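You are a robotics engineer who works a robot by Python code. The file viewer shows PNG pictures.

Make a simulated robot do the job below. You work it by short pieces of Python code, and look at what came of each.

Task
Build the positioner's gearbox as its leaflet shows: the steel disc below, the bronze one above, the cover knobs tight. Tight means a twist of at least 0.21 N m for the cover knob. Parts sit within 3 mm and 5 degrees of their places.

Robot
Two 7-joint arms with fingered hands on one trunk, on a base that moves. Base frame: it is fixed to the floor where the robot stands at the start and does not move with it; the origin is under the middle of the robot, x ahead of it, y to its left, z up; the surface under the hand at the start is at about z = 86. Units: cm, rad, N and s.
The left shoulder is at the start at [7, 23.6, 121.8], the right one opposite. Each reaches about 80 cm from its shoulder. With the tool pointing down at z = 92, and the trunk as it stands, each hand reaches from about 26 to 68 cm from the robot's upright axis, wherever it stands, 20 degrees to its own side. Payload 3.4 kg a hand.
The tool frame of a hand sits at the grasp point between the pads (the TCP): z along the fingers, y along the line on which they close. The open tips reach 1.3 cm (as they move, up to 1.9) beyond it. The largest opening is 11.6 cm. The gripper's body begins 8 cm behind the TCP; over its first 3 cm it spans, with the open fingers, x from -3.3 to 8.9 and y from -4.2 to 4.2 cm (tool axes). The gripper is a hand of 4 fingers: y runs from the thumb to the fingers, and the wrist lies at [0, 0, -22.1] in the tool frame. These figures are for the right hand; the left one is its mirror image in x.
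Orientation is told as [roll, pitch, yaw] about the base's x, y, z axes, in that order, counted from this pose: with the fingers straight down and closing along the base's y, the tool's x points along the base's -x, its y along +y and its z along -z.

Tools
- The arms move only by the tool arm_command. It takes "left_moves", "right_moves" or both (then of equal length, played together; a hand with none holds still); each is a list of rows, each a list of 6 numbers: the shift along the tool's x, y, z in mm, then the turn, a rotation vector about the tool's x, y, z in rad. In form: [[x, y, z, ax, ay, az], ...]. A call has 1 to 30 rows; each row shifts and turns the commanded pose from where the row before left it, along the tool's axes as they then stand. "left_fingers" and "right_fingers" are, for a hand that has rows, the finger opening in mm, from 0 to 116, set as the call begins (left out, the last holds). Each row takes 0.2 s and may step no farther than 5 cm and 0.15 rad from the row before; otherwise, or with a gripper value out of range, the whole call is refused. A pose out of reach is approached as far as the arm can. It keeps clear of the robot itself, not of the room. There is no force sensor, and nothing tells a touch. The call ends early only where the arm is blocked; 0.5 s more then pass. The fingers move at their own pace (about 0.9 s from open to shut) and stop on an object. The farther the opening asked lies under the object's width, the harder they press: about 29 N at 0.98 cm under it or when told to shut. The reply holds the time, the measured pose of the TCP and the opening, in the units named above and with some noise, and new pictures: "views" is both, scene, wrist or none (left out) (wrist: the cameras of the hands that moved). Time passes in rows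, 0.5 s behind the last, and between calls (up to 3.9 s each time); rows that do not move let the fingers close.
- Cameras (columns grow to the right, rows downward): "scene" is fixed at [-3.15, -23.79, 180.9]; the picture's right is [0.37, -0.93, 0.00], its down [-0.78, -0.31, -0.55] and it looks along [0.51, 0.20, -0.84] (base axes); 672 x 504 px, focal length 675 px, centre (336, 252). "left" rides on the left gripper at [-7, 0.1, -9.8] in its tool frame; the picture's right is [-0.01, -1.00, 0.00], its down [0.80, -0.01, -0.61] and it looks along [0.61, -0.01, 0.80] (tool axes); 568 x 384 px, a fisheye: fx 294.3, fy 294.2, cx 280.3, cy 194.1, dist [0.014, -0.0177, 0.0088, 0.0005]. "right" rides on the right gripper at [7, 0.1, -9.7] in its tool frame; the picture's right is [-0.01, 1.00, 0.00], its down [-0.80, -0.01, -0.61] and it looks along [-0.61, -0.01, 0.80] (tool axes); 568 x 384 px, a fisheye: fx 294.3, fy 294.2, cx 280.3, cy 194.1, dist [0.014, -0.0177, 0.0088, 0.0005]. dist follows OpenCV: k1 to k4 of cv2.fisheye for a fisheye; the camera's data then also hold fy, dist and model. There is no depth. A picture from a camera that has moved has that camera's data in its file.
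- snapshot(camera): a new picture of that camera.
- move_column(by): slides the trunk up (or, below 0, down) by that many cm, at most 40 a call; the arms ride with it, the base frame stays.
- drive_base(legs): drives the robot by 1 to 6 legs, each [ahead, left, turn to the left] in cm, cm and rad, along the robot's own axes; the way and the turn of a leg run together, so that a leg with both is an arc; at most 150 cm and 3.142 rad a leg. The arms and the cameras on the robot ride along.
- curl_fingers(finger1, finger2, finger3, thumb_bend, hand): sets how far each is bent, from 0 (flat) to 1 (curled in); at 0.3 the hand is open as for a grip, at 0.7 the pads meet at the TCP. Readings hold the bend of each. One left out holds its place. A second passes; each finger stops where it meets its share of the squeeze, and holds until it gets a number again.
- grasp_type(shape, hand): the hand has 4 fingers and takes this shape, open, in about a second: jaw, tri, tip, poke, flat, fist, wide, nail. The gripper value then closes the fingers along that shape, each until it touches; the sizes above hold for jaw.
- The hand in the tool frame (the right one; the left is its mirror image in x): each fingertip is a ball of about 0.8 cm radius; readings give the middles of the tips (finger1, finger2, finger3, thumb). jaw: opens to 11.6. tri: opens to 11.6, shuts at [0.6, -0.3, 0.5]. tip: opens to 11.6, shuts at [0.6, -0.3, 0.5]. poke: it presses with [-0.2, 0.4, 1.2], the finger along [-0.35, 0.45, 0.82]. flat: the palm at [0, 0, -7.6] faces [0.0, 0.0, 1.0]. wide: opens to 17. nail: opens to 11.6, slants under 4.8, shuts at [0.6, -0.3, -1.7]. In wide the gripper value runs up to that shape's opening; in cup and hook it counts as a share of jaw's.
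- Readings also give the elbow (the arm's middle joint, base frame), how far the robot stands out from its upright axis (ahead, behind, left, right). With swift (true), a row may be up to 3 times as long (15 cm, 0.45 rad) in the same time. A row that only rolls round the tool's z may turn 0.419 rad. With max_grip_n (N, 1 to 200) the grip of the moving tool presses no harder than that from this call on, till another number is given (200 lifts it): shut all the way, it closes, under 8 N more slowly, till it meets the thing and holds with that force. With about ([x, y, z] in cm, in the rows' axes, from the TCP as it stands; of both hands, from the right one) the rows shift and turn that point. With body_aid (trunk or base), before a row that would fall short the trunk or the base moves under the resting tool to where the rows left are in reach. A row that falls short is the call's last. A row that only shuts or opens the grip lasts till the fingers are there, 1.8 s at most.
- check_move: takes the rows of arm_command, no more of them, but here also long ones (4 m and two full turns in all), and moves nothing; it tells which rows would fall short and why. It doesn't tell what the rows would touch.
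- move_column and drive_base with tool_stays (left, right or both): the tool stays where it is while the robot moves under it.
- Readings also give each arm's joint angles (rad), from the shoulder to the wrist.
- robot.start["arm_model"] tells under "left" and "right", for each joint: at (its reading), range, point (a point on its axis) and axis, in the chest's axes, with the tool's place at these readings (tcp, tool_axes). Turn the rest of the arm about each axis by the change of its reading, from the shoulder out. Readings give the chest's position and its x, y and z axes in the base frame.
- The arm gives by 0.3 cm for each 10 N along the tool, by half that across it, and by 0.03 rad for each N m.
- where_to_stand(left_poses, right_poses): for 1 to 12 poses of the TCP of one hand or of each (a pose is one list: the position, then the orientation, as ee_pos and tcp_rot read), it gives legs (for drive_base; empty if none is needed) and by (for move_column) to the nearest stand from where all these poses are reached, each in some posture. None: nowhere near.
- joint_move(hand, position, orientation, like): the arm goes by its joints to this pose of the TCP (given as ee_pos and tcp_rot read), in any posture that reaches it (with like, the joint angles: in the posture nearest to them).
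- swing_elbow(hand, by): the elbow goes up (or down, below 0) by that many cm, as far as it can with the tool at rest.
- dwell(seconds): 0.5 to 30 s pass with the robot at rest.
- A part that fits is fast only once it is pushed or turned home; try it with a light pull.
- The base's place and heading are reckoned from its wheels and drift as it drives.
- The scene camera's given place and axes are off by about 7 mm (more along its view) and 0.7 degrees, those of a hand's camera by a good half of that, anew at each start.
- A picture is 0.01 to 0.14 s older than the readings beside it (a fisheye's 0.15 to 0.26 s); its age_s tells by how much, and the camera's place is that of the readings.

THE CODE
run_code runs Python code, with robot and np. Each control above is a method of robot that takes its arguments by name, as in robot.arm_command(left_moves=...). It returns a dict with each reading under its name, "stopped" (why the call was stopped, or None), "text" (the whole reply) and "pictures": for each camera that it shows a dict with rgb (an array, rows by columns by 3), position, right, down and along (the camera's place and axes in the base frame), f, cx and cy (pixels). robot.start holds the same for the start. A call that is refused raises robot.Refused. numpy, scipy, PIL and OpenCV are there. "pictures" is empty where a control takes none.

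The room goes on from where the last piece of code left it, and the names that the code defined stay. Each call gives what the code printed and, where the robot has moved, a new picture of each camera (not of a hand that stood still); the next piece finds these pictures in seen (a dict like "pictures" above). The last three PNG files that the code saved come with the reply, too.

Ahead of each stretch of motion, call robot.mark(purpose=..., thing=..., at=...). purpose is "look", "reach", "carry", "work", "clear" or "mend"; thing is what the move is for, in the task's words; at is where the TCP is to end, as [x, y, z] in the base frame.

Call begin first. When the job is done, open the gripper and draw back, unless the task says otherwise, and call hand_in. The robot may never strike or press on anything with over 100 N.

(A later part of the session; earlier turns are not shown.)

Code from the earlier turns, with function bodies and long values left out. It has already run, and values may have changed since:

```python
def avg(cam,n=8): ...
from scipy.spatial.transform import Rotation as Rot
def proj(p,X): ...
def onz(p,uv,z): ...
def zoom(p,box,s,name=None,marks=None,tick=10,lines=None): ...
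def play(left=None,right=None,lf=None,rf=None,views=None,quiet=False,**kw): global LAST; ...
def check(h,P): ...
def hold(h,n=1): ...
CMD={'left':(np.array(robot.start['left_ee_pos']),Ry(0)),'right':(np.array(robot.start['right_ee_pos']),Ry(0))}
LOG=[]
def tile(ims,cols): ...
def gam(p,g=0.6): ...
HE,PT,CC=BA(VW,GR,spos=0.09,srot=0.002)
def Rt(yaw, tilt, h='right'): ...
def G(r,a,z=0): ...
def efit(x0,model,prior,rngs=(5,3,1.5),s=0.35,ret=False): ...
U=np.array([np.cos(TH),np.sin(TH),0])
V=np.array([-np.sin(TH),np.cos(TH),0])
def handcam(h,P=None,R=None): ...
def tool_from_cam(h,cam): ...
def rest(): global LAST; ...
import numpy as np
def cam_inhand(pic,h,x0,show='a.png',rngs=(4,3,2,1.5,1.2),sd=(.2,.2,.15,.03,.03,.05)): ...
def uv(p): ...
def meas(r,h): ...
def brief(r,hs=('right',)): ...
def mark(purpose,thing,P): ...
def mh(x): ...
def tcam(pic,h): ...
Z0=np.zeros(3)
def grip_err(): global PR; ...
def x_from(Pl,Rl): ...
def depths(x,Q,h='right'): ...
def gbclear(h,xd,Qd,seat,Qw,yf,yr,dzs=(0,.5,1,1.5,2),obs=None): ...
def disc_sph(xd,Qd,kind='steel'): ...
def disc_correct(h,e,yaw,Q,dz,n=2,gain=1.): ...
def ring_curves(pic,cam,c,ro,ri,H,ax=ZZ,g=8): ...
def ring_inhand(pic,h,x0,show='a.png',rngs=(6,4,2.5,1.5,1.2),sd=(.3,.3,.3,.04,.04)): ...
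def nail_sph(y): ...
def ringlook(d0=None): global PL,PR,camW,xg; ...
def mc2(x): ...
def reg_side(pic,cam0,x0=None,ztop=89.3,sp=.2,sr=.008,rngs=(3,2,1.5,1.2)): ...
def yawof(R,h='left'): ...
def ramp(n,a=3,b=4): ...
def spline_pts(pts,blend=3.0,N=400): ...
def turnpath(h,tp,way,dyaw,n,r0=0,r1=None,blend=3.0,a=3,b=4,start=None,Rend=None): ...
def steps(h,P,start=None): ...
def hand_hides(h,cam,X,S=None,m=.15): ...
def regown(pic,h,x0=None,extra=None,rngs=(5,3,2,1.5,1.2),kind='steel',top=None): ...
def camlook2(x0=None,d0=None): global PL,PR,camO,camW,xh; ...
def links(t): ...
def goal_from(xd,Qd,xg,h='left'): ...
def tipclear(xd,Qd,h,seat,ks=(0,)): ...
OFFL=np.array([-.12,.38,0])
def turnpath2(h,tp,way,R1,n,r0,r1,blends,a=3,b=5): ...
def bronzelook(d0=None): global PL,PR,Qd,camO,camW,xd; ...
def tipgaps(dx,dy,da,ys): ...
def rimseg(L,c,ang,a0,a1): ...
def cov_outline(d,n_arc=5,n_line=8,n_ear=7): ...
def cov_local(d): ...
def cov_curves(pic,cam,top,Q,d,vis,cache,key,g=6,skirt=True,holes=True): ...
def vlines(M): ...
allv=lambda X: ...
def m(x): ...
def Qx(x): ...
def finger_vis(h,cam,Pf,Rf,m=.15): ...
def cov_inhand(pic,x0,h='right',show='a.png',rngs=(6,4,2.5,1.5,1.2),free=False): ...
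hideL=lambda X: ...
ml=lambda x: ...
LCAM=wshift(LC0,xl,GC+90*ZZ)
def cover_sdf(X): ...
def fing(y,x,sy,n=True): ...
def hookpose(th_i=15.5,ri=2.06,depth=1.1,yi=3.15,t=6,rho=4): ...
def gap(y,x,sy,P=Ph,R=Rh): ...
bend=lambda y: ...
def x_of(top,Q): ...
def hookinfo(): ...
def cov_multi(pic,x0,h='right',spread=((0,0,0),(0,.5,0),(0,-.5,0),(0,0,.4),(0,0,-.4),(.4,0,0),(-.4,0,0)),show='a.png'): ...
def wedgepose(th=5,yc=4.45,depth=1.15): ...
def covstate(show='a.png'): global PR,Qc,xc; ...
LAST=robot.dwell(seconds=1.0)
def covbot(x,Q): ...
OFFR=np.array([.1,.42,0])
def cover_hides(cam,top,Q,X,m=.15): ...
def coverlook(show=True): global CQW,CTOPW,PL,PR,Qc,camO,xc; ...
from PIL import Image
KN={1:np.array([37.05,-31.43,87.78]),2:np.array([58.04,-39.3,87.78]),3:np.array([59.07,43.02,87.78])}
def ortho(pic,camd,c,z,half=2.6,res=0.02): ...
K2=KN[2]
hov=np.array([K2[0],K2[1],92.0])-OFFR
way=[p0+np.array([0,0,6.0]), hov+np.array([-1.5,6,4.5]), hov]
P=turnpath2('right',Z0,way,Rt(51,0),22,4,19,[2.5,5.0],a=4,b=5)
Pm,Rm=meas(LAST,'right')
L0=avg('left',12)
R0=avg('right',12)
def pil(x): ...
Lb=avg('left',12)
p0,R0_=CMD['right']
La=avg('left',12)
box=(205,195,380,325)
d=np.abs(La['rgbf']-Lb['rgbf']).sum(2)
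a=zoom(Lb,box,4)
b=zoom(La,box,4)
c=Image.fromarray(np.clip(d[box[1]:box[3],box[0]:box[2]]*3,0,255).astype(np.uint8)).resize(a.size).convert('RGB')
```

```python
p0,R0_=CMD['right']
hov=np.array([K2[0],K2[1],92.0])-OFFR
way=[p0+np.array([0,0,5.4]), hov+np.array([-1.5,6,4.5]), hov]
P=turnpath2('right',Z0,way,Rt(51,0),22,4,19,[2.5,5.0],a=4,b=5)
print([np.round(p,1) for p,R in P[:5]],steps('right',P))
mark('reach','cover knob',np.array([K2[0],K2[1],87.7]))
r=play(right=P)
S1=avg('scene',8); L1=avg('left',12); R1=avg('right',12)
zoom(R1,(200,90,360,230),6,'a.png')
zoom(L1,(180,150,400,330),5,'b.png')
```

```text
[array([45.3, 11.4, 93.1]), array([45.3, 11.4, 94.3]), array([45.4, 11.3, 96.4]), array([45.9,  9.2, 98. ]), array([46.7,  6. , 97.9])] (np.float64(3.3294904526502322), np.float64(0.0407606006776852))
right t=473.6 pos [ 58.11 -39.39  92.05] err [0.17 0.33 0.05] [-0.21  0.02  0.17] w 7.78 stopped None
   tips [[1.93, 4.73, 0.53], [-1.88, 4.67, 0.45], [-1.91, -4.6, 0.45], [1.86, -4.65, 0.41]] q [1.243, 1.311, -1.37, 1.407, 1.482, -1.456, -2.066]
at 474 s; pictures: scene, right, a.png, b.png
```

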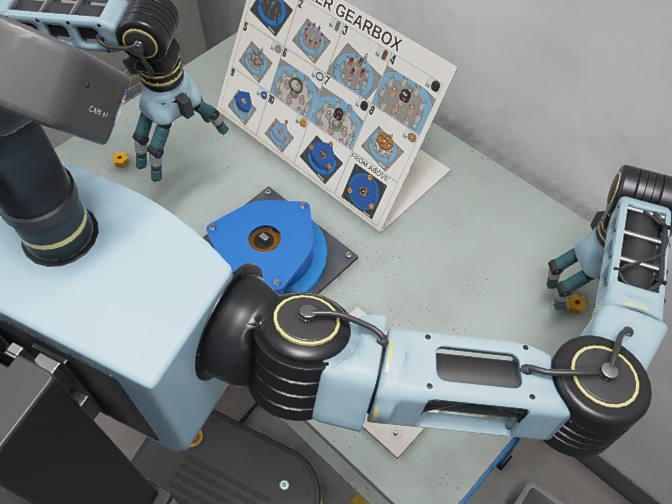

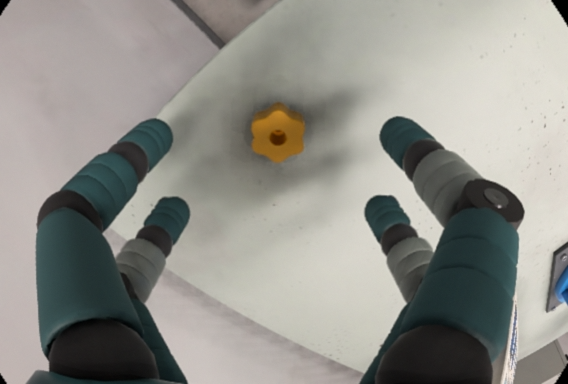

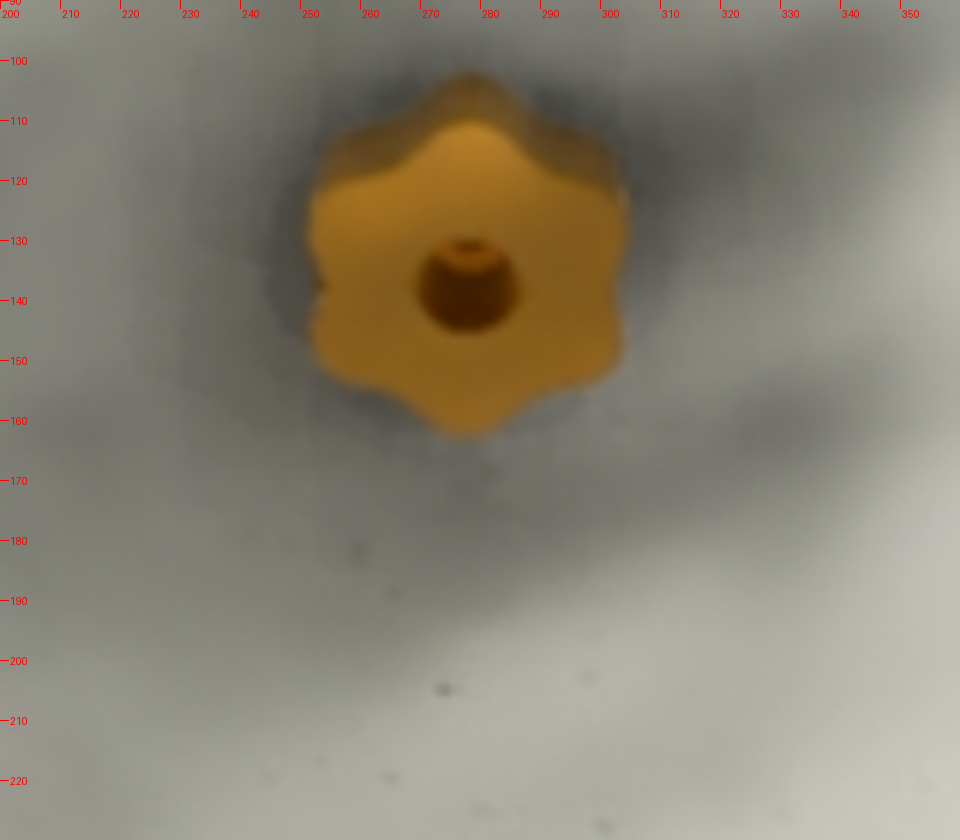

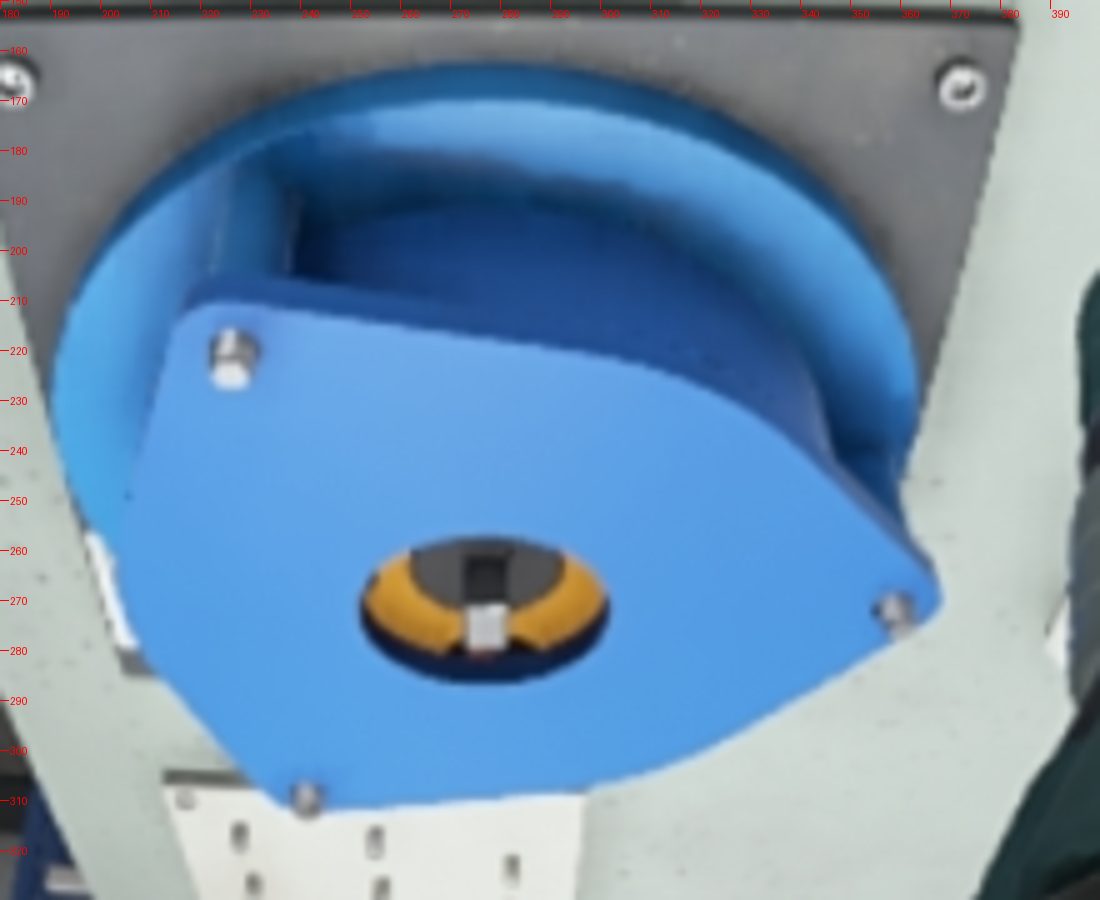

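```python
S1=avg('scene',16)
zoom(S1,(260,115,400,225),8,'a.png')
zoom(L1,(435,0,568,220),5,'b.png')
camR=handcam('right',*meas(LAST,'right'))
im=ortho(R1,camR,K2,87.78,half=2.4,res=0.005)
Image.fromarray(np.clip(im,0,255).astype(np.uint8)).save('c.png')
print(camR)
```

```text
Traceback (most recent call last):
  File "code236", line 6, in <module>
    im=ortho(R1,camR,K2,87.78,half=2.4,res=0.005)
  File "code231", line 11, in ortho
    p=proj(camd,X.reshape(-1,3)).reshape(n,n,2).astype(np.float32)
      ~~~~^^^^^^^^^^^^^^^^^^^^^^
TypeError: 'dict' object is not callable
at 474 s; pictures: a.png, b.png
```

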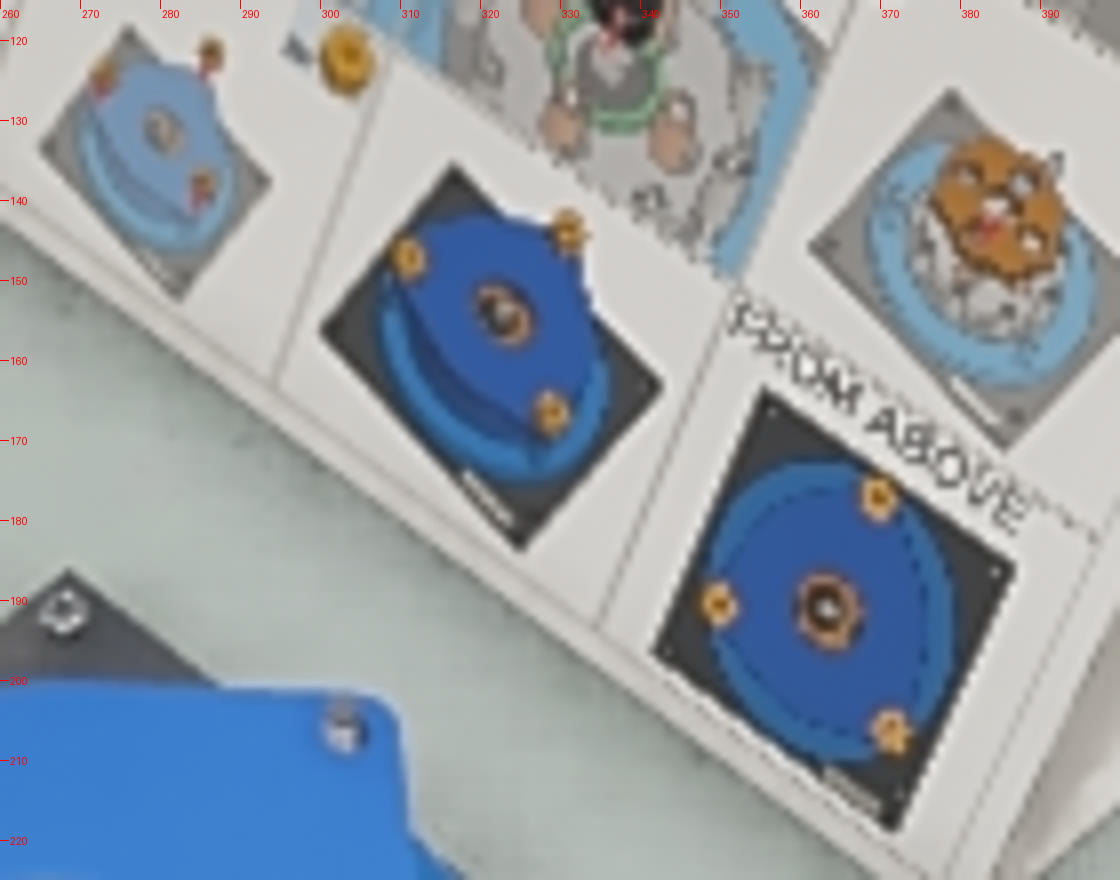

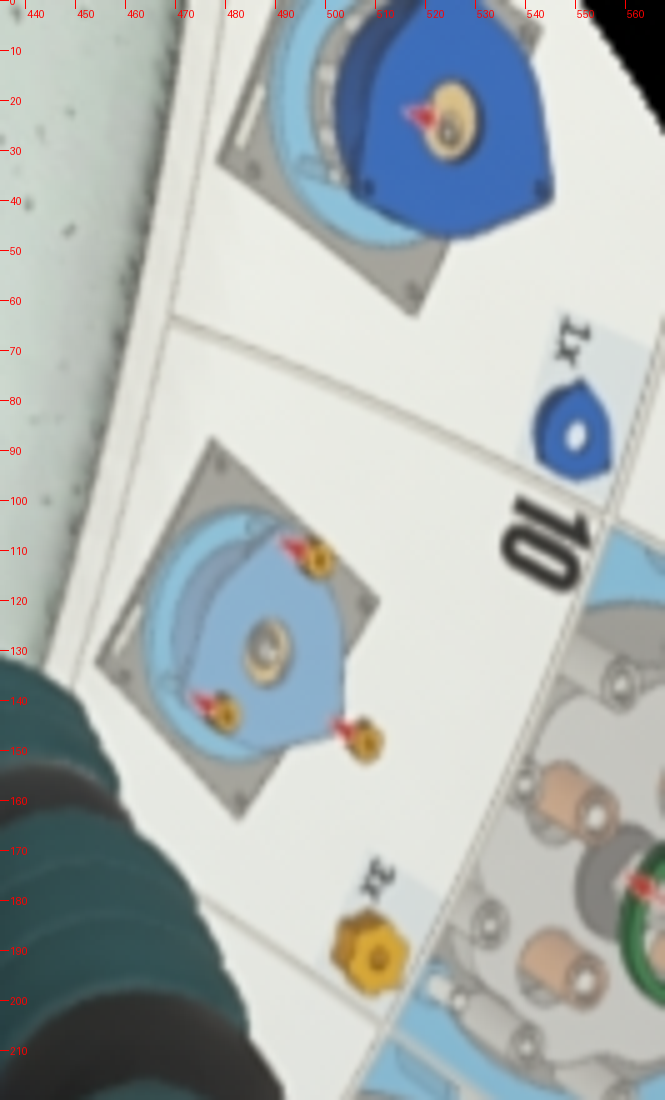

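```python
print(type(proj))
import types
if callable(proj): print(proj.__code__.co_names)
# which globals used as callables by my helpers are now not callable?
import dis
def called_names(f):
    out=set()
    def walk(co):
        for n in co.co_names: out.add(n)
        for c in co.co_consts:
            if isinstance(c,types.CodeType): walk(c)
    walk(f.__code__); return out
used={}
for k,f in list(globals().items()):
    if isinstance(f,types.FunctionType):
        for n in called_names(f): used.setdefault(n,[]).append(k)
for n in ['S0','S1','L0','L1','R0','R1','La','Lb','cam','KN','K2','P','p0','R0_','hov','way','box','a','b','c','d','r','e','h','t','X','Pm','Rm','ims','camR','last','key','n','f','p','R','ortho','pil']:
    if n in used: print(n,type(globals().get(n)).__name__,used[n])
```

```text
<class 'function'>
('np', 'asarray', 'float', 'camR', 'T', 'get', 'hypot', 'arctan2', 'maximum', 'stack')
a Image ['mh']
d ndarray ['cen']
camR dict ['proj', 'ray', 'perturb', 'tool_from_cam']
at 474 s; pictures: none, as the robot has not moved
```

```python
RC1=camR
def camR(p): return np.array([p['right'],p['down'],p['along']],float)
print(proj(CC[0],KN[2]), proj(LCAM,G(8.62,0,92.74)), proj(LCAM,G(8.62,120,92.74)), proj(LCAM,G(8.62,240,92.74)))
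print(onz(CC[0],proj(CC[0],KN[2]),87.78), tool_from_cam('right',RC1)[0], meas(LAST,'right')[0])
im=ortho(R1,RC1,K2,87.78,half=2.4,res=0.005)
Image.fromarray(np.clip(im,0,255).astype(np.uint8)).save('c.png')
dis.dis(efit) if False else None
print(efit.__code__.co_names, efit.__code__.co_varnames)
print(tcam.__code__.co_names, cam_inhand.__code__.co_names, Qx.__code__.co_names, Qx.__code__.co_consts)
```

```text
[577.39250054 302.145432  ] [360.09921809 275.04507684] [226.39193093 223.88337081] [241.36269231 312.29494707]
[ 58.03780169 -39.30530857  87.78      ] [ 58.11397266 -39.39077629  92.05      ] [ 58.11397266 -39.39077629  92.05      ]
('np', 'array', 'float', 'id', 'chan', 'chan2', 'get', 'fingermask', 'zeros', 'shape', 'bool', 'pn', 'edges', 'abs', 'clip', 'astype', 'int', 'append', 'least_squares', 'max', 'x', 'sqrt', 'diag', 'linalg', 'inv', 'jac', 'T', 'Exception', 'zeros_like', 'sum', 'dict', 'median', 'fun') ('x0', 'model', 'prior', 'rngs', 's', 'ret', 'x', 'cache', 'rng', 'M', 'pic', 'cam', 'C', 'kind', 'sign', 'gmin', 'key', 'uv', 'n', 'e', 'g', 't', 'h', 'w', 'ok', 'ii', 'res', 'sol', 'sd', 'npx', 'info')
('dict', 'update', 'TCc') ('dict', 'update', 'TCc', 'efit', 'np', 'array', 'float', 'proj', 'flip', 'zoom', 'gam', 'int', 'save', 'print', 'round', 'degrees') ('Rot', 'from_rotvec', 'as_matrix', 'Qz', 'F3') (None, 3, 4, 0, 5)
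at 474 s; pictures: c.png
```

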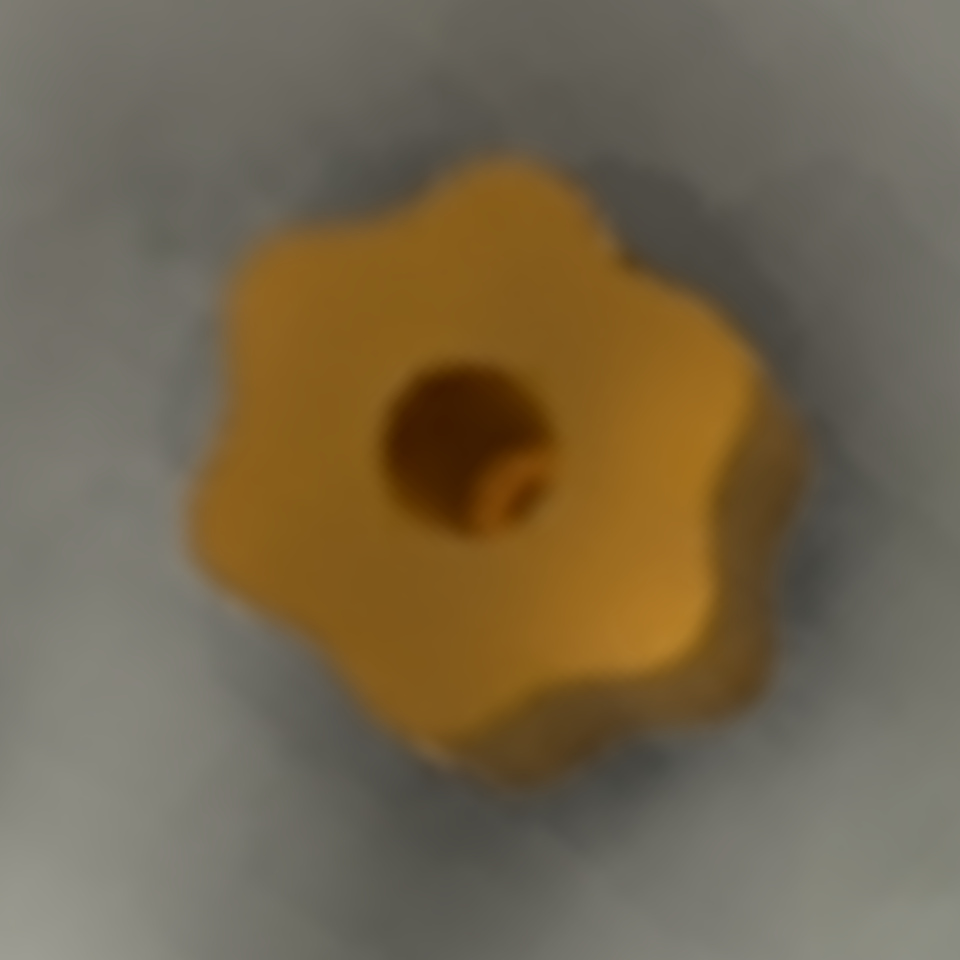

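```python
from scipy.optimize import least_squares
from scipy.ndimage import map_coordinates, gaussian_filter
def _samp(im,uvs):
    return np.stack([map_coordinates(im[...,c],[uvs[...,1],uvs[...,0]],order=3,mode='nearest',prefilter=False) for c in range(3)],-1)
def _spl(pic):
    if 'spl' not in pic:
        from scipy.ndimage import spline_filter
        pic['spl']=np.stack([spline_filter(pic['rgbf'][...,c].astype(float),3) for c in range(3)],-1)
    return pic['spl']
def edge2(pic,uvs,nrm,rng):
    t=np.arange(-rng-1,rng+1.001,0.25)
    S=_samp(_spl(pic),uvs[:,None,:]+t[None,:,None]*nrm[:,None,:])
    g=np.linalg.norm(S[:,4:]-S[:,:-4],axis=2); tt=t[2:-2]
    w=np.exp(-0.5*(tt/(rng*1.2))**2)
    out=np.zeros(len(uvs)); gm=np.zeros(len(uvs))
    for i in range(len(uvs)):
        gi=g[i]; pk=np.where((gi[1:-1]>=gi[:-2])&(gi[1:-1]>=gi[2:]))[0]+1
        pk=pk[np.abs(tt[pk])<=rng]
        if len(pk)==0: continue
        j=pk[np.argmax(gi[pk]*w[pk])]
        den=gi[j-1]-2*gi[j]+gi[j+1]
        out[i]=tt[j]+(0.25*0.5*(gi[j-1]-gi[j+1])/den if den<0 else 0); gm[i]=gi[j]
    return out,gm
def fit2(x0,model,prior,rngs=(4,2.5,1.5,1.2),s=0.3):
    # model(x,first)-> list of (pic,cam,P,T,mask or None,gmin)
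    x=np.array(x0,float)
    for rng in rngs:
        obs=[]
        for pic,cm,Pp,T,m,gmin in model(x,True):
            u0=proj(cm,Pp); tn=proj(cm,Pp+1e-3*T)-u0; tn/=np.linalg.norm(tn,axis=1)[:,None]+1e-12
            nr=np.stack([-tn[:,1],tn[:,0]],1)
            e,g=edge2(pic,u0,nr,rng)
            ok=(g>gmin)&(m if m is not None else True)
            obs.append((ok,u0+e[:,None]*nr,nr))
        def res(xx):
            o=[((proj(cm,Pp)-q)*nr).sum(1)[ok]/s for (pic,cm,Pp,T,m,gm),(ok,q,nr) in zip(model(xx,False),obs)]
            return np.concatenate(o+[np.atleast_1d(prior(xx))])
        sol=least_squares(res,x,loss='soft_l1',f_scale=1.0); x=sol.x
    try: sd=np.sqrt(np.diag(np.linalg.inv(sol.jac.T@sol.jac)))
    except Exception: sd=np.zeros_like(x)
    n=sum(o[0].sum() for o in obs)
    return x,dict(sd=sd,n=int(n),med=float(np.median(np.abs(sol.fun[:n]))*s),obs=obs)
KP=dict(r0=1.38,a=0.12,a2=0.0,rh=0.42,Hs=1.0,H=1.6)
PH=np.radians(np.arange(0,360,4.0))
def k_r(ph,K): return K['r0']+K['a']*np.cos(6*ph)+K['a2']*np.cos(12*ph)
def k_out(K,dz=0.0,ph=PH):
    f=lambda p: np.stack([k_r(p,K)*np.cos(p),k_r(p,K)*np.sin(p),np.full_like(p,-dz)],1)
    return f(ph),(f(ph+1e-4)-f(ph-1e-4))/2e-4
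def k_hidden(cm,Pl,top,Q,K):
    # is the local point hidden by the knob's own star?
    c=Q.T@(cm['position']-top); D=c-Pl; D/=np.linalg.norm(D,axis=1)[:,None]
    hid=np.zeros(len(Pl),bool)
    for t in np.arange(0.12,3.5,0.06):
        X=Pl+t*D
        hid|=(X[:,2]<0)&(X[:,2]>-K['Hs'])&(np.hypot(X[:,0],X[:,1])<k_r(np.arctan2(X[:,1],X[:,0]),K)+0.005)
    return hid
def knob_curves(pic,cm,top,Q,K,first,vis=None,g=(5,8,6)):
    out=[]
    Pl,Tl=k_out(K); W=top+Pl@Q.T
    out.append((pic,cm,W,Tl@Q.T,(vis(W) if (vis and first) else None),g[0]))
    a=PH[::3]; Ph=np.stack([K['rh']*np.cos(a),K['rh']*np.sin(a),0*a],1); Th=np.stack([-np.sin(a),np.cos(a),0*a],1); W=top+Ph@Q.T
    out.append((pic,cm,W,Th@Q.T,(vis(W) if (vis and first) else None),g[1]))
    Pb,Tb=k_out(K,K['Hs']); W=top+Pb@Q.T; m=None
    if first:
        m=~k_hidden(cm,Pb,top,Q,K)
        # keep only those well apart from the top outline
        ut=proj(cm,top+Pl@Q.T); ub=proj(cm,W)
        m&=np.min(np.linalg.norm(ub[:,None]-ut[None],axis=2),1)>2.5
        if vis: m&=vis(W)
    out.append((pic,cm,W,Tb@Q.T,m,g[2]))
    return out
def Qw(ph,tx=0,ty=0):
    B=np.stack([U,V,np.array([0,0,1.])],1)
    return B@Rot.from_rotvec([tx,ty,0]).as_matrix()@Rot.from_rotvec([0,0,ph]).as_matrix()
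def show2(pic,cm,model,x,info,c,half=45,s=8,name=None,g=1.0):
    c=proj(cm,c); box=(int(c[0]-half),int(c[1]-half),int(c[0]+half),int(c[1]+half))
    im=np.clip(pic['rgbf'],0,255)/255; im=(im**g*255).astype(np.uint8)
    I=Image.fromarray(im).crop(box).resize((2*half*s,2*half*s),Image.BICUBIC)
    from PIL import ImageDraw
    D=ImageDraw.Draw(I)
    for (pc,cc,Pp,T,m,gm),(ok,q,nr) in zip(model(x,False),info['obs']):
        if pc is not pic: continue
        for u_,o in zip(proj(cc,Pp),ok):
            if not o: continue
            xx,yy=(u_[0]-box[0]+0.5)*s,(u_[1]-box[1]+0.5)*s
            D.ellipse([xx-1.5,yy-1.5,xx+1.5,yy+1.5],fill=(255,0,0))
    if name: I.save(name)
    return I
def mod(x,first):
    K=dict(KP,r0=x[4],a=x[5],a2=x[6],rh=x[7],Hs=x[8])
    return knob_curves(R1,RC1,x[:3],Qw(x[3]),K,first)
x0=np.r_[K2+0.14*U+0.05*V,np.radians(-9),1.38,0.12,0,0.42,1.0]
x,info=fit2(x0,mod,lambda x:[(x[2]-87.78)/0.005])
print(np.round(x,3),np.degrees(x[3]),np.round(info['sd'],3),info['n'],info['med'])
show2(R1,RC1,mod,x,info,x[:3],name='a.png',s=10)
XK=x.copy()
print('scene',onz(CC[0],proj(CC[0],K2),87.78), 'tool frame',Rm.shape, meas(LAST,'right')[1].T@(x[:3]-meas(LAST,'right')[0]))
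```

```text
[ 58.195 -39.307  87.78   -0.182   1.352   0.119   0.001   0.433   1.216] -10.401121897190446 [0.003 0.003 0.005 0.004 0.002 0.003 0.003 0.004 0.015] 152 0.11345369317726929
scene [ 58.03780169 -39.30530857  87.78      ] tool frame (3, 3) [-0.11978557  0.04766194  4.2696452 ]
at 474 s; pictures: a.png
```

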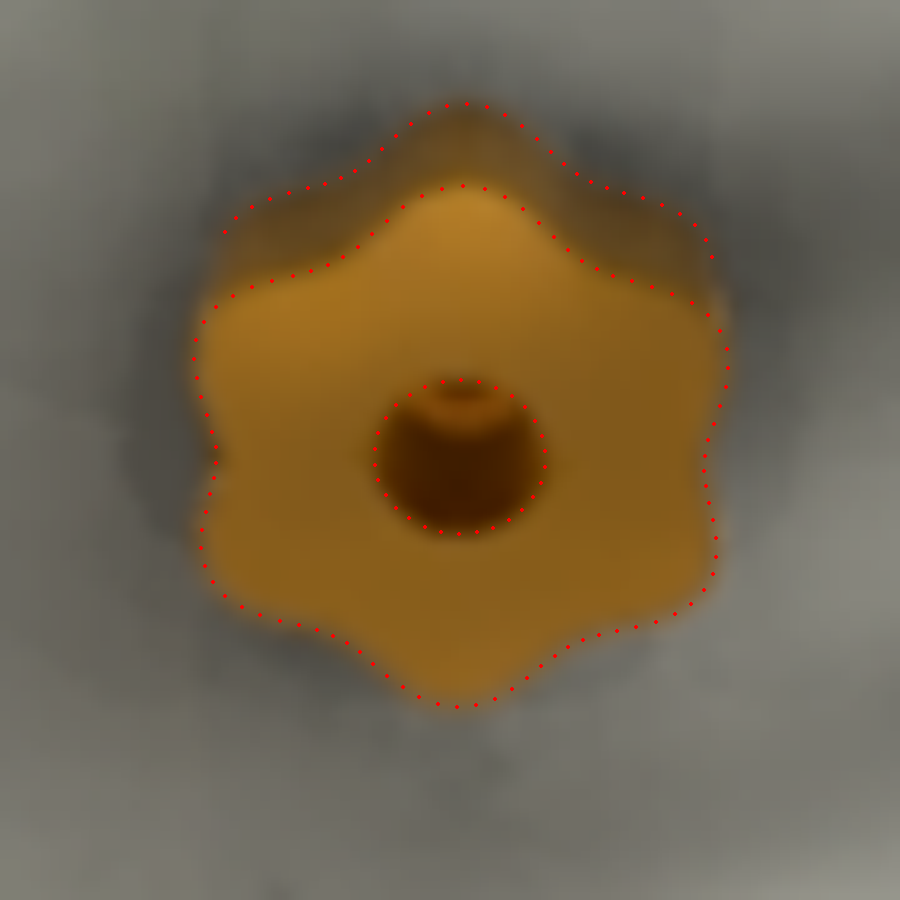

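```python
KP.update(r0=1.352,a=0.119,a2=0.0,rh=0.433,Hs=1.2)
Pm,Rm=meas(LAST,'right')
off=Pm-CMD['right'][0]
goal=np.array([XK[0],XK[1],87.62])-off
P=turnpath2('right',Z0,[goal],Rt(49.6,0),6,0,4,[],a=2,b=4)
print([np.round(p,2) for p,R in P])
r=play(right=P,rf=32)
R2=avg('right',12); RC2=handcam('right',*meas(LAST,'right'))
zoom(R2,(200,110,360,250),6,'a.png')
```

```text
[array([ 57.95, -39.71,  91.63]), array([ 57.97, -39.69,  90.52]), array([ 57.99, -39.67,  89.23]), array([ 58.01, -39.65,  88.31]), array([ 58.02, -39.64,  87.75]), array([ 58.02, -39.64,  87.57])]
right t=475.3 pos [ 58.38 -39.31  87.64] err [0.36 0.32 0.07] [ 0.1  -0.2   0.37] w 3.12 stopped None
   tips [[1.91, 2.35, 0.43], [-1.83, 2.22, 0.47], [-1.92, -2.29, 0.48], [1.89, -2.4, 0.39]] q [1.164, 1.274, -1.396, 1.353, 1.48, -1.346, -2.059]
at 475 s; pictures: scene, right, a.png
```

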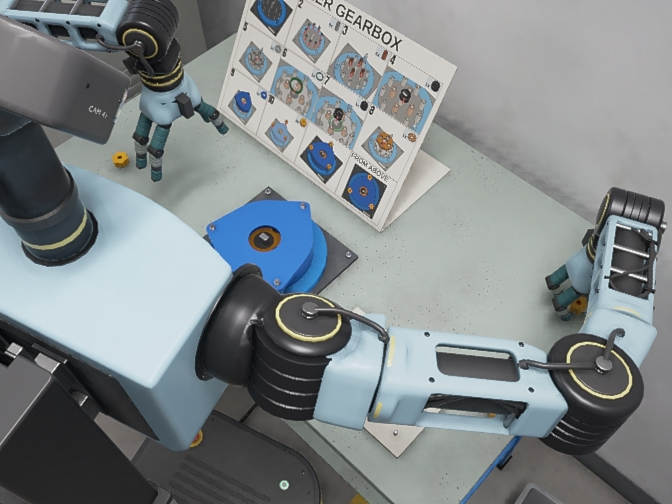

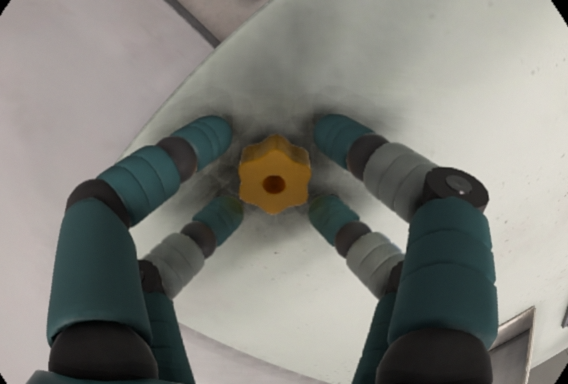

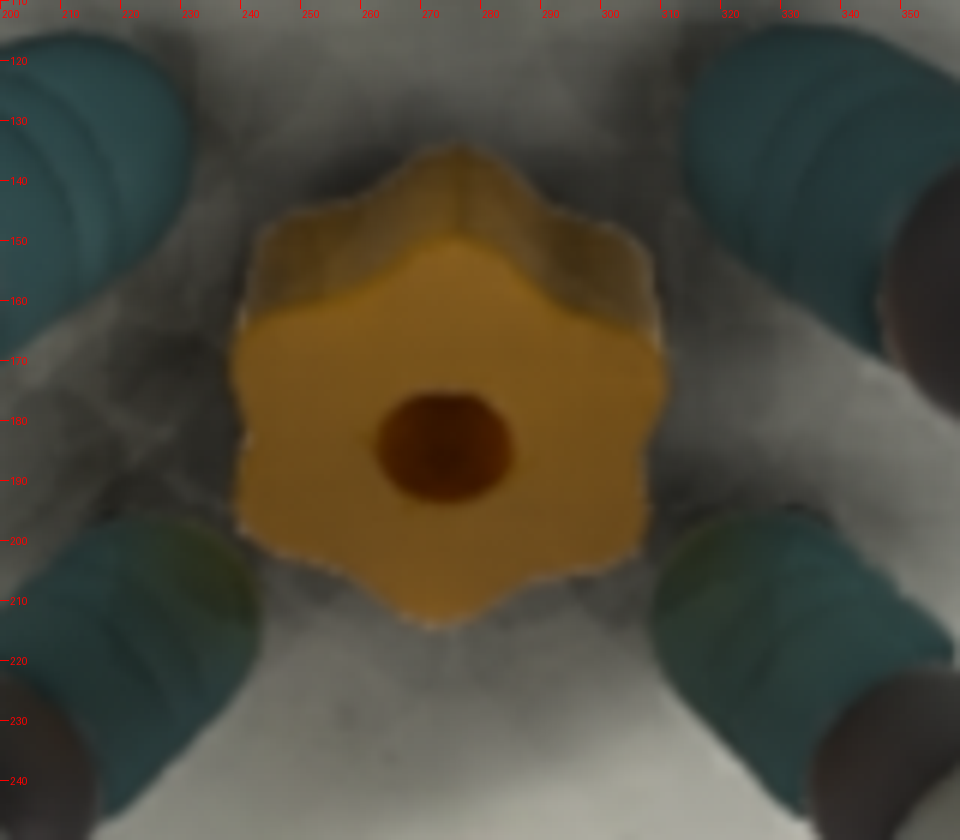

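```python
def mod(x,first):
    K=dict(KP,r0=x[4],a=x[5],a2=x[6],rh=x[7],Hs=x[8])
    return knob_curves(R1,RC1,x[:3]+np.array([x[9],x[10],0]),Qw(x[3]+x[11]),K,first)+knob_curves(R2,RC2,x[:3],Qw(x[3]),K,first,g=(4,8,4))
x0=np.r_[XK,0,0,0]
x,info=fit2(x0,mod,lambda x:[x[9]/0.08,x[10]/0.08,x[11]/0.02])
print(np.round(x,3),np.degrees(x[3]),np.round(info['sd'],3),info['n'],info['med'])
show2(R2,RC2,mod,x,info,x[:3],name='a.png',s=9,half=55,g=0.7)
Pm,Rm=meas(LAST,'right')
print('tool frame',Rm.T@(x[:3]-Pm), yawof(Rm,'right'))
XK=x.copy()
```

```text
[ 58.082 -39.493  88.139  -0.238   1.313   0.112   0.005   0.415   1.236  -0.043   0.112   0.056] -13.654912407811791 [0.03  0.014 0.047 0.004 0.006 0.002 0.002 0.003 0.011 0.01  0.004 0.006] 303 0.17484927138277556
tool frame [ 0.34902858 -0.02177461 -0.50042124] 49.97082991872925
at 475 s; pictures: a.png
```

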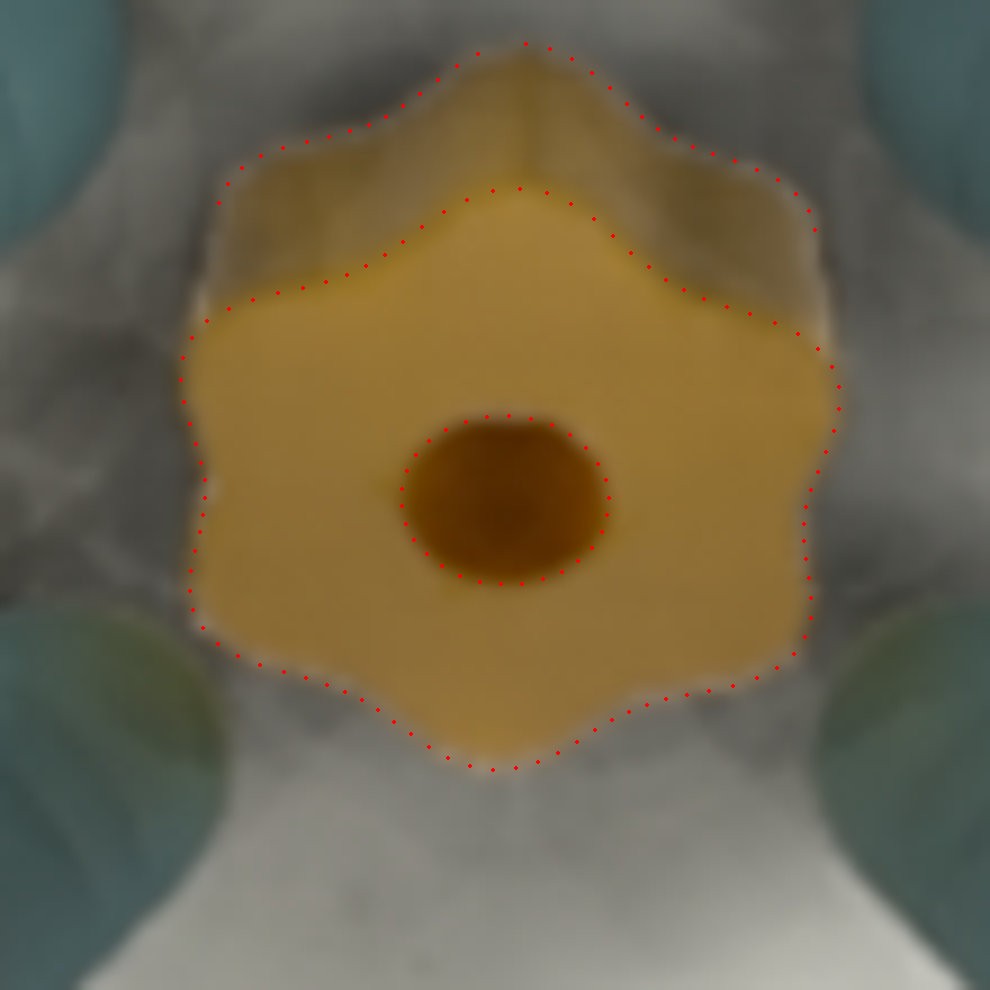

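```python
rest(); brief(LAST,['right'])
R3=avg('right',12); RC3=handcam('right',*meas(LAST,'right'))
def mod(x,first):
    K=dict(KP,r0=x[4],a=x[5],a2=x[6],rh=x[7],Hs=x[8])
    return knob_curves(R1,RC1,x[:3]+np.array([x[9],x[10],0]),Qw(x[3]+x[11]),K,first)+knob_curves(R3,RC3,x[:3],Qw(x[3]),K,first,g=(4,8,4))
x,info=fit2(XK,mod,lambda x:[x[9]/0.08,x[10]/0.08,x[11]/0.02])
print(np.round(x,3),np.degrees(x[3]),np.round(info['sd'],3),info['n'],info['med'])
show2(R3,RC3,mod,x,info,x[:3],name='a.png',s=9,half=55,g=0.7)
Pm,Rm=meas(LAST,'right')
print('tool frame',Rm.T@(x[:3]-Pm), yawof(Rm,'right'))
XK=x.copy()
Image.fromarray(np.clip(np.abs(R3['rgbf']-R2['rgbf']).sum(2)*3,0,255).astype(np.uint8)).resize((1136,768)).save('b.png')
```

```text
right t=475.8 pos [ 58.39 -39.33  87.62] err [0.37 0.3  0.05] [ 0.1  -0.2   0.37] w 3.13 stopped None
   tips [[1.91, 2.35, 0.43], [-1.9, 2.33, 0.49], [-1.92, -2.29, 0.48], [1.89, -2.4, 0.39]] q [1.164, 1.274, -1.396, 1.351, 1.48, -1.346, -2.059]
[ 57.969 -39.508  88.298  -0.235   1.297   0.112   0.002   0.409   1.222   0.001   0.093   0.053] -13.481158067280903 [0.029 0.013 0.045 0.004 0.006 0.002 0.002 0.003 0.011 0.009 0.005 0.006] 302 0.17098780850303966
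tool frame [ 0.45602911  0.03905046 -0.67996941] 49.97082991872925
at 476 s; pictures: scene, a.png, b.png
```

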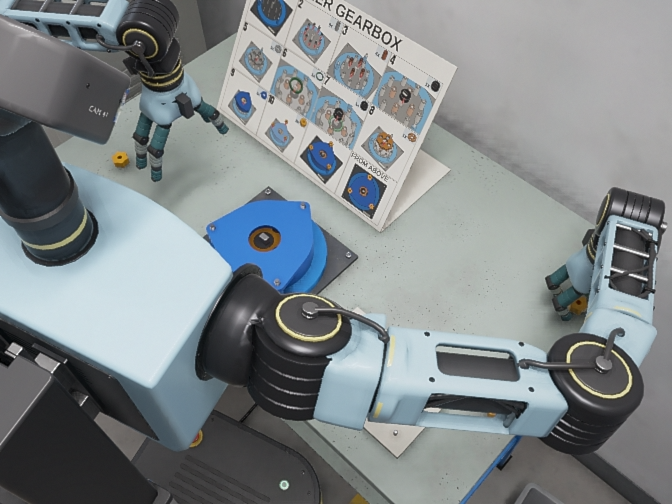

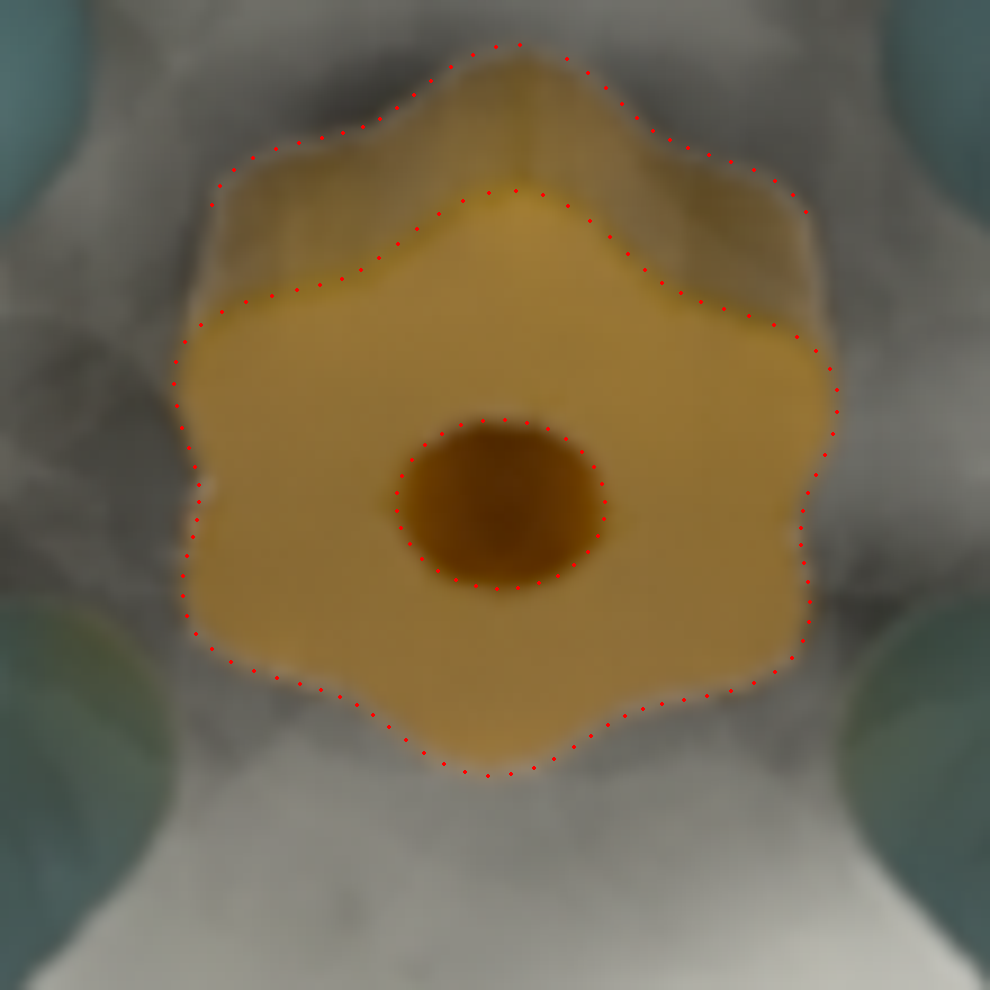

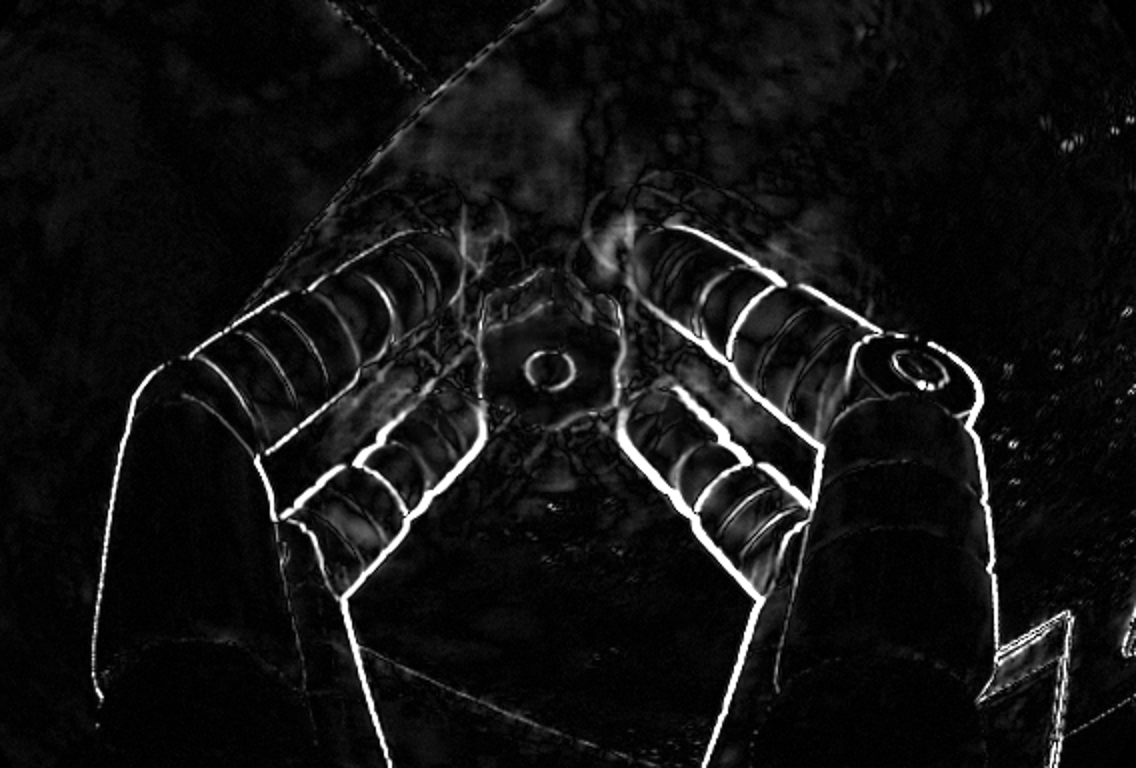

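```python
r=play(right=hold('right',3),rf=0,max_grip_n=24)
rest(); brief(LAST,['right'])
R4=avg('right',12); RC4=handcam('right',*meas(LAST,'right'))
zoom(gam(R4,0.7),(200,110,360,250),6,'a.png')
```

```text
right t=478.2 pos [ 58.39 -39.33  87.62] err [0.37 0.3  0.05] [ 0.05 -0.1   0.37] w 0.19 stopped None
   tips [[1.91, -0.07, 0.11], [-1.9, -0.04, 0.27], [-1.93, -0.69, 0.48], [1.96, -0.76, 0.3]] q [1.164, 1.274, -1.396, 1.351, 1.48, -1.346, -2.059]
right t=478.7 pos [ 58.39 -39.33  87.62] err [0.37 0.3  0.05] [ 0.1  -0.2   0.37] w 0.1 stopped None
   tips [[1.91, -0.04, -0.01], [-1.96, -0.07, 0.15], [-1.89, -0.68, 0.45], [1.96, -0.76, 0.3]] q [1.164, 1.274, -1.396, 1.351, 1.48, -1.346, -2.059]
at 479 s; pictures: scene, right, a.png
```

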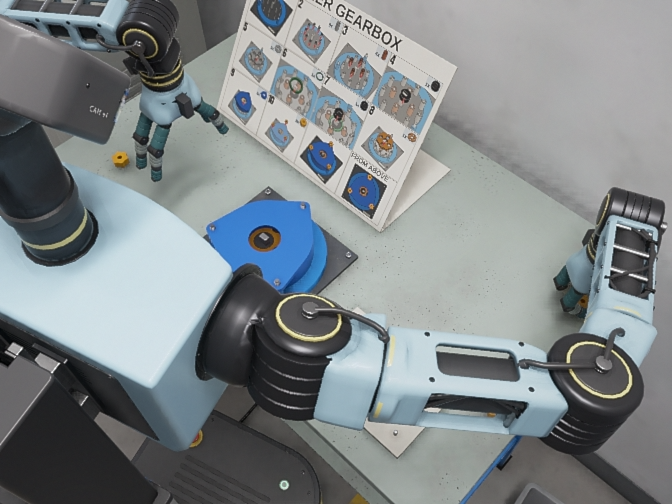

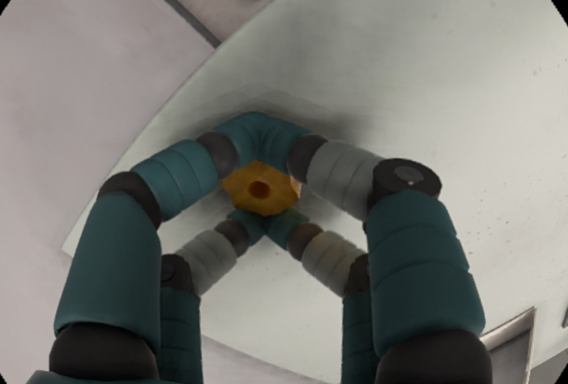

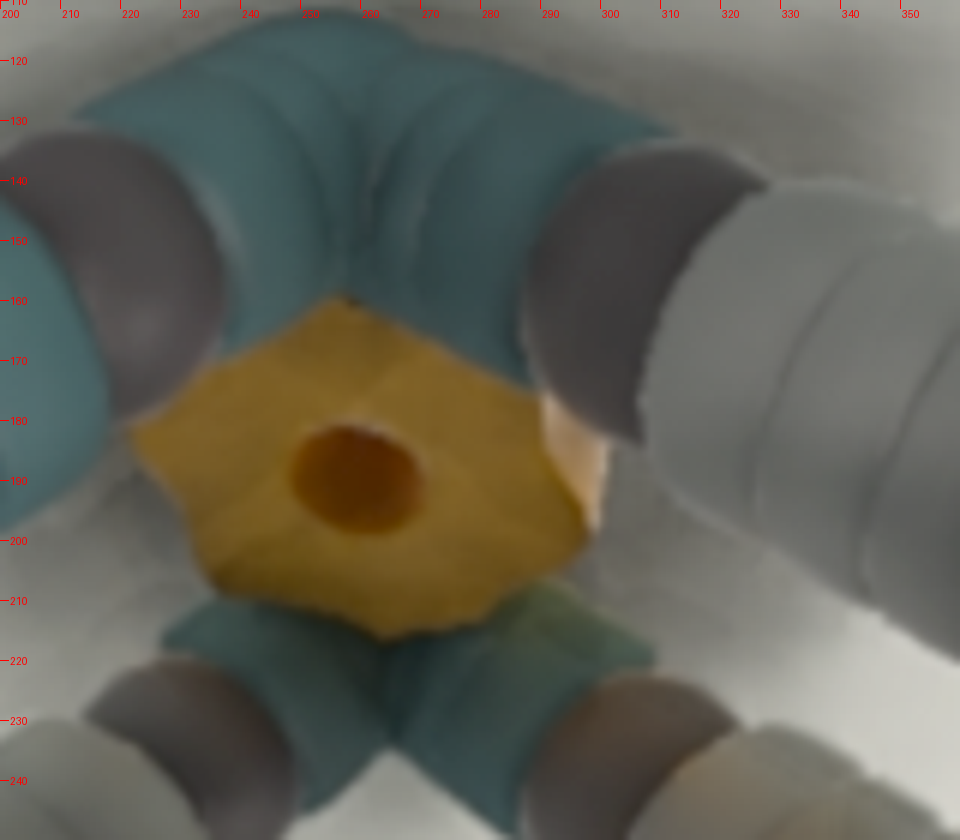

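```python
TC4=tcam(R4,'right')
def Qk(x): return Rot.from_rotvec([x[3],x[4],0]).as_matrix()@Rot.from_rotvec([0,0,x[5]]).as_matrix()@np.diag([1,-1,-1.])
# hand-picked points: hole centre and lobe tips on the top face
pts={None:(259.5,190),-120:(235,208),180:(265,216),120:(298,199),-60:(222,182)}
def res(x):
    o=[]
    for a,q in pts.items():
        X=x[:3] if a is None else x[:3]+Qk(x)@np.array([1.47*np.cos(np.radians(-a)),1.47*np.sin(np.radians(-a)),0])
        o+=list(proj(TC4,X)-np.array(q))
    return np.r_[o,(x[0])/0.1]
s=least_squares(res,[0,-0.6,-0.3,0.3,0,0]); print(np.round(s.x[:3],2),np.round(np.degrees(s.x[3:]),1),np.round(s.fun,1))
x=s.x; print('base centre',x[:3]-1.6*Qk(x)[:,2])
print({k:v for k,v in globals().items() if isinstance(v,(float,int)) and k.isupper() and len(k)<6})
```

```text
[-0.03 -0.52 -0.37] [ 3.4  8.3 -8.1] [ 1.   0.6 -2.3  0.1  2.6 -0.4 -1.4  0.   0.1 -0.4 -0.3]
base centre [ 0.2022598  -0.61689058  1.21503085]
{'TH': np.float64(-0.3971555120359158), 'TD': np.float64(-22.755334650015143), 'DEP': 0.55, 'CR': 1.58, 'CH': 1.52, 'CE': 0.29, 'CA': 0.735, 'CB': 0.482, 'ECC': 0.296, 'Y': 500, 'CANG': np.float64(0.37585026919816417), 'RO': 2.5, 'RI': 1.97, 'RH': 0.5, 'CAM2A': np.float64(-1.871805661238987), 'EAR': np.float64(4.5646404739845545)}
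at 479 s; pictures: none, as the robot has not moved
```

```python
mark('mend','cover knob',meas(LAST,'right')[0])
r=play(right=hold('right',2),rf=42)
rest(); brief(LAST,['right'])
R5=avg('right',12); RC5=handcam('right',*meas(LAST,'right'))
zoom(gam(R5,0.7),(200,110,360,250),6,'a.png')
```

```text
right t=479.9 pos [ 58.39 -39.33  87.63] err [0.37 0.3  0.06] [ 0.1  -0.2   0.37] w 4.32 stopped None
   tips [[1.92, 3.01, 0.39], [-1.91, 2.95, 0.57], [-1.87, -2.94, 0.55], [1.87, -3.02, 0.46]] q [1.164, 1.274, -1.396, 1.351, 1.48, -1.346, -2.059]
right t=480.4 pos [ 58.39 -39.33  87.63] err [0.37 0.3  0.06] [ 0.1  -0.2   0.37] w 4.28 stopped None
   tips [[1.92, 3.01, 0.39], [-1.91, 2.95, 0.57], [-1.87, -2.94, 0.55], [1.86, -2.93, 0.49]] q [1.164, 1.274, -1.396, 1.351, 1.48, -1.346, -2.059]
at 480 s; pictures: scene, right, a.png
```

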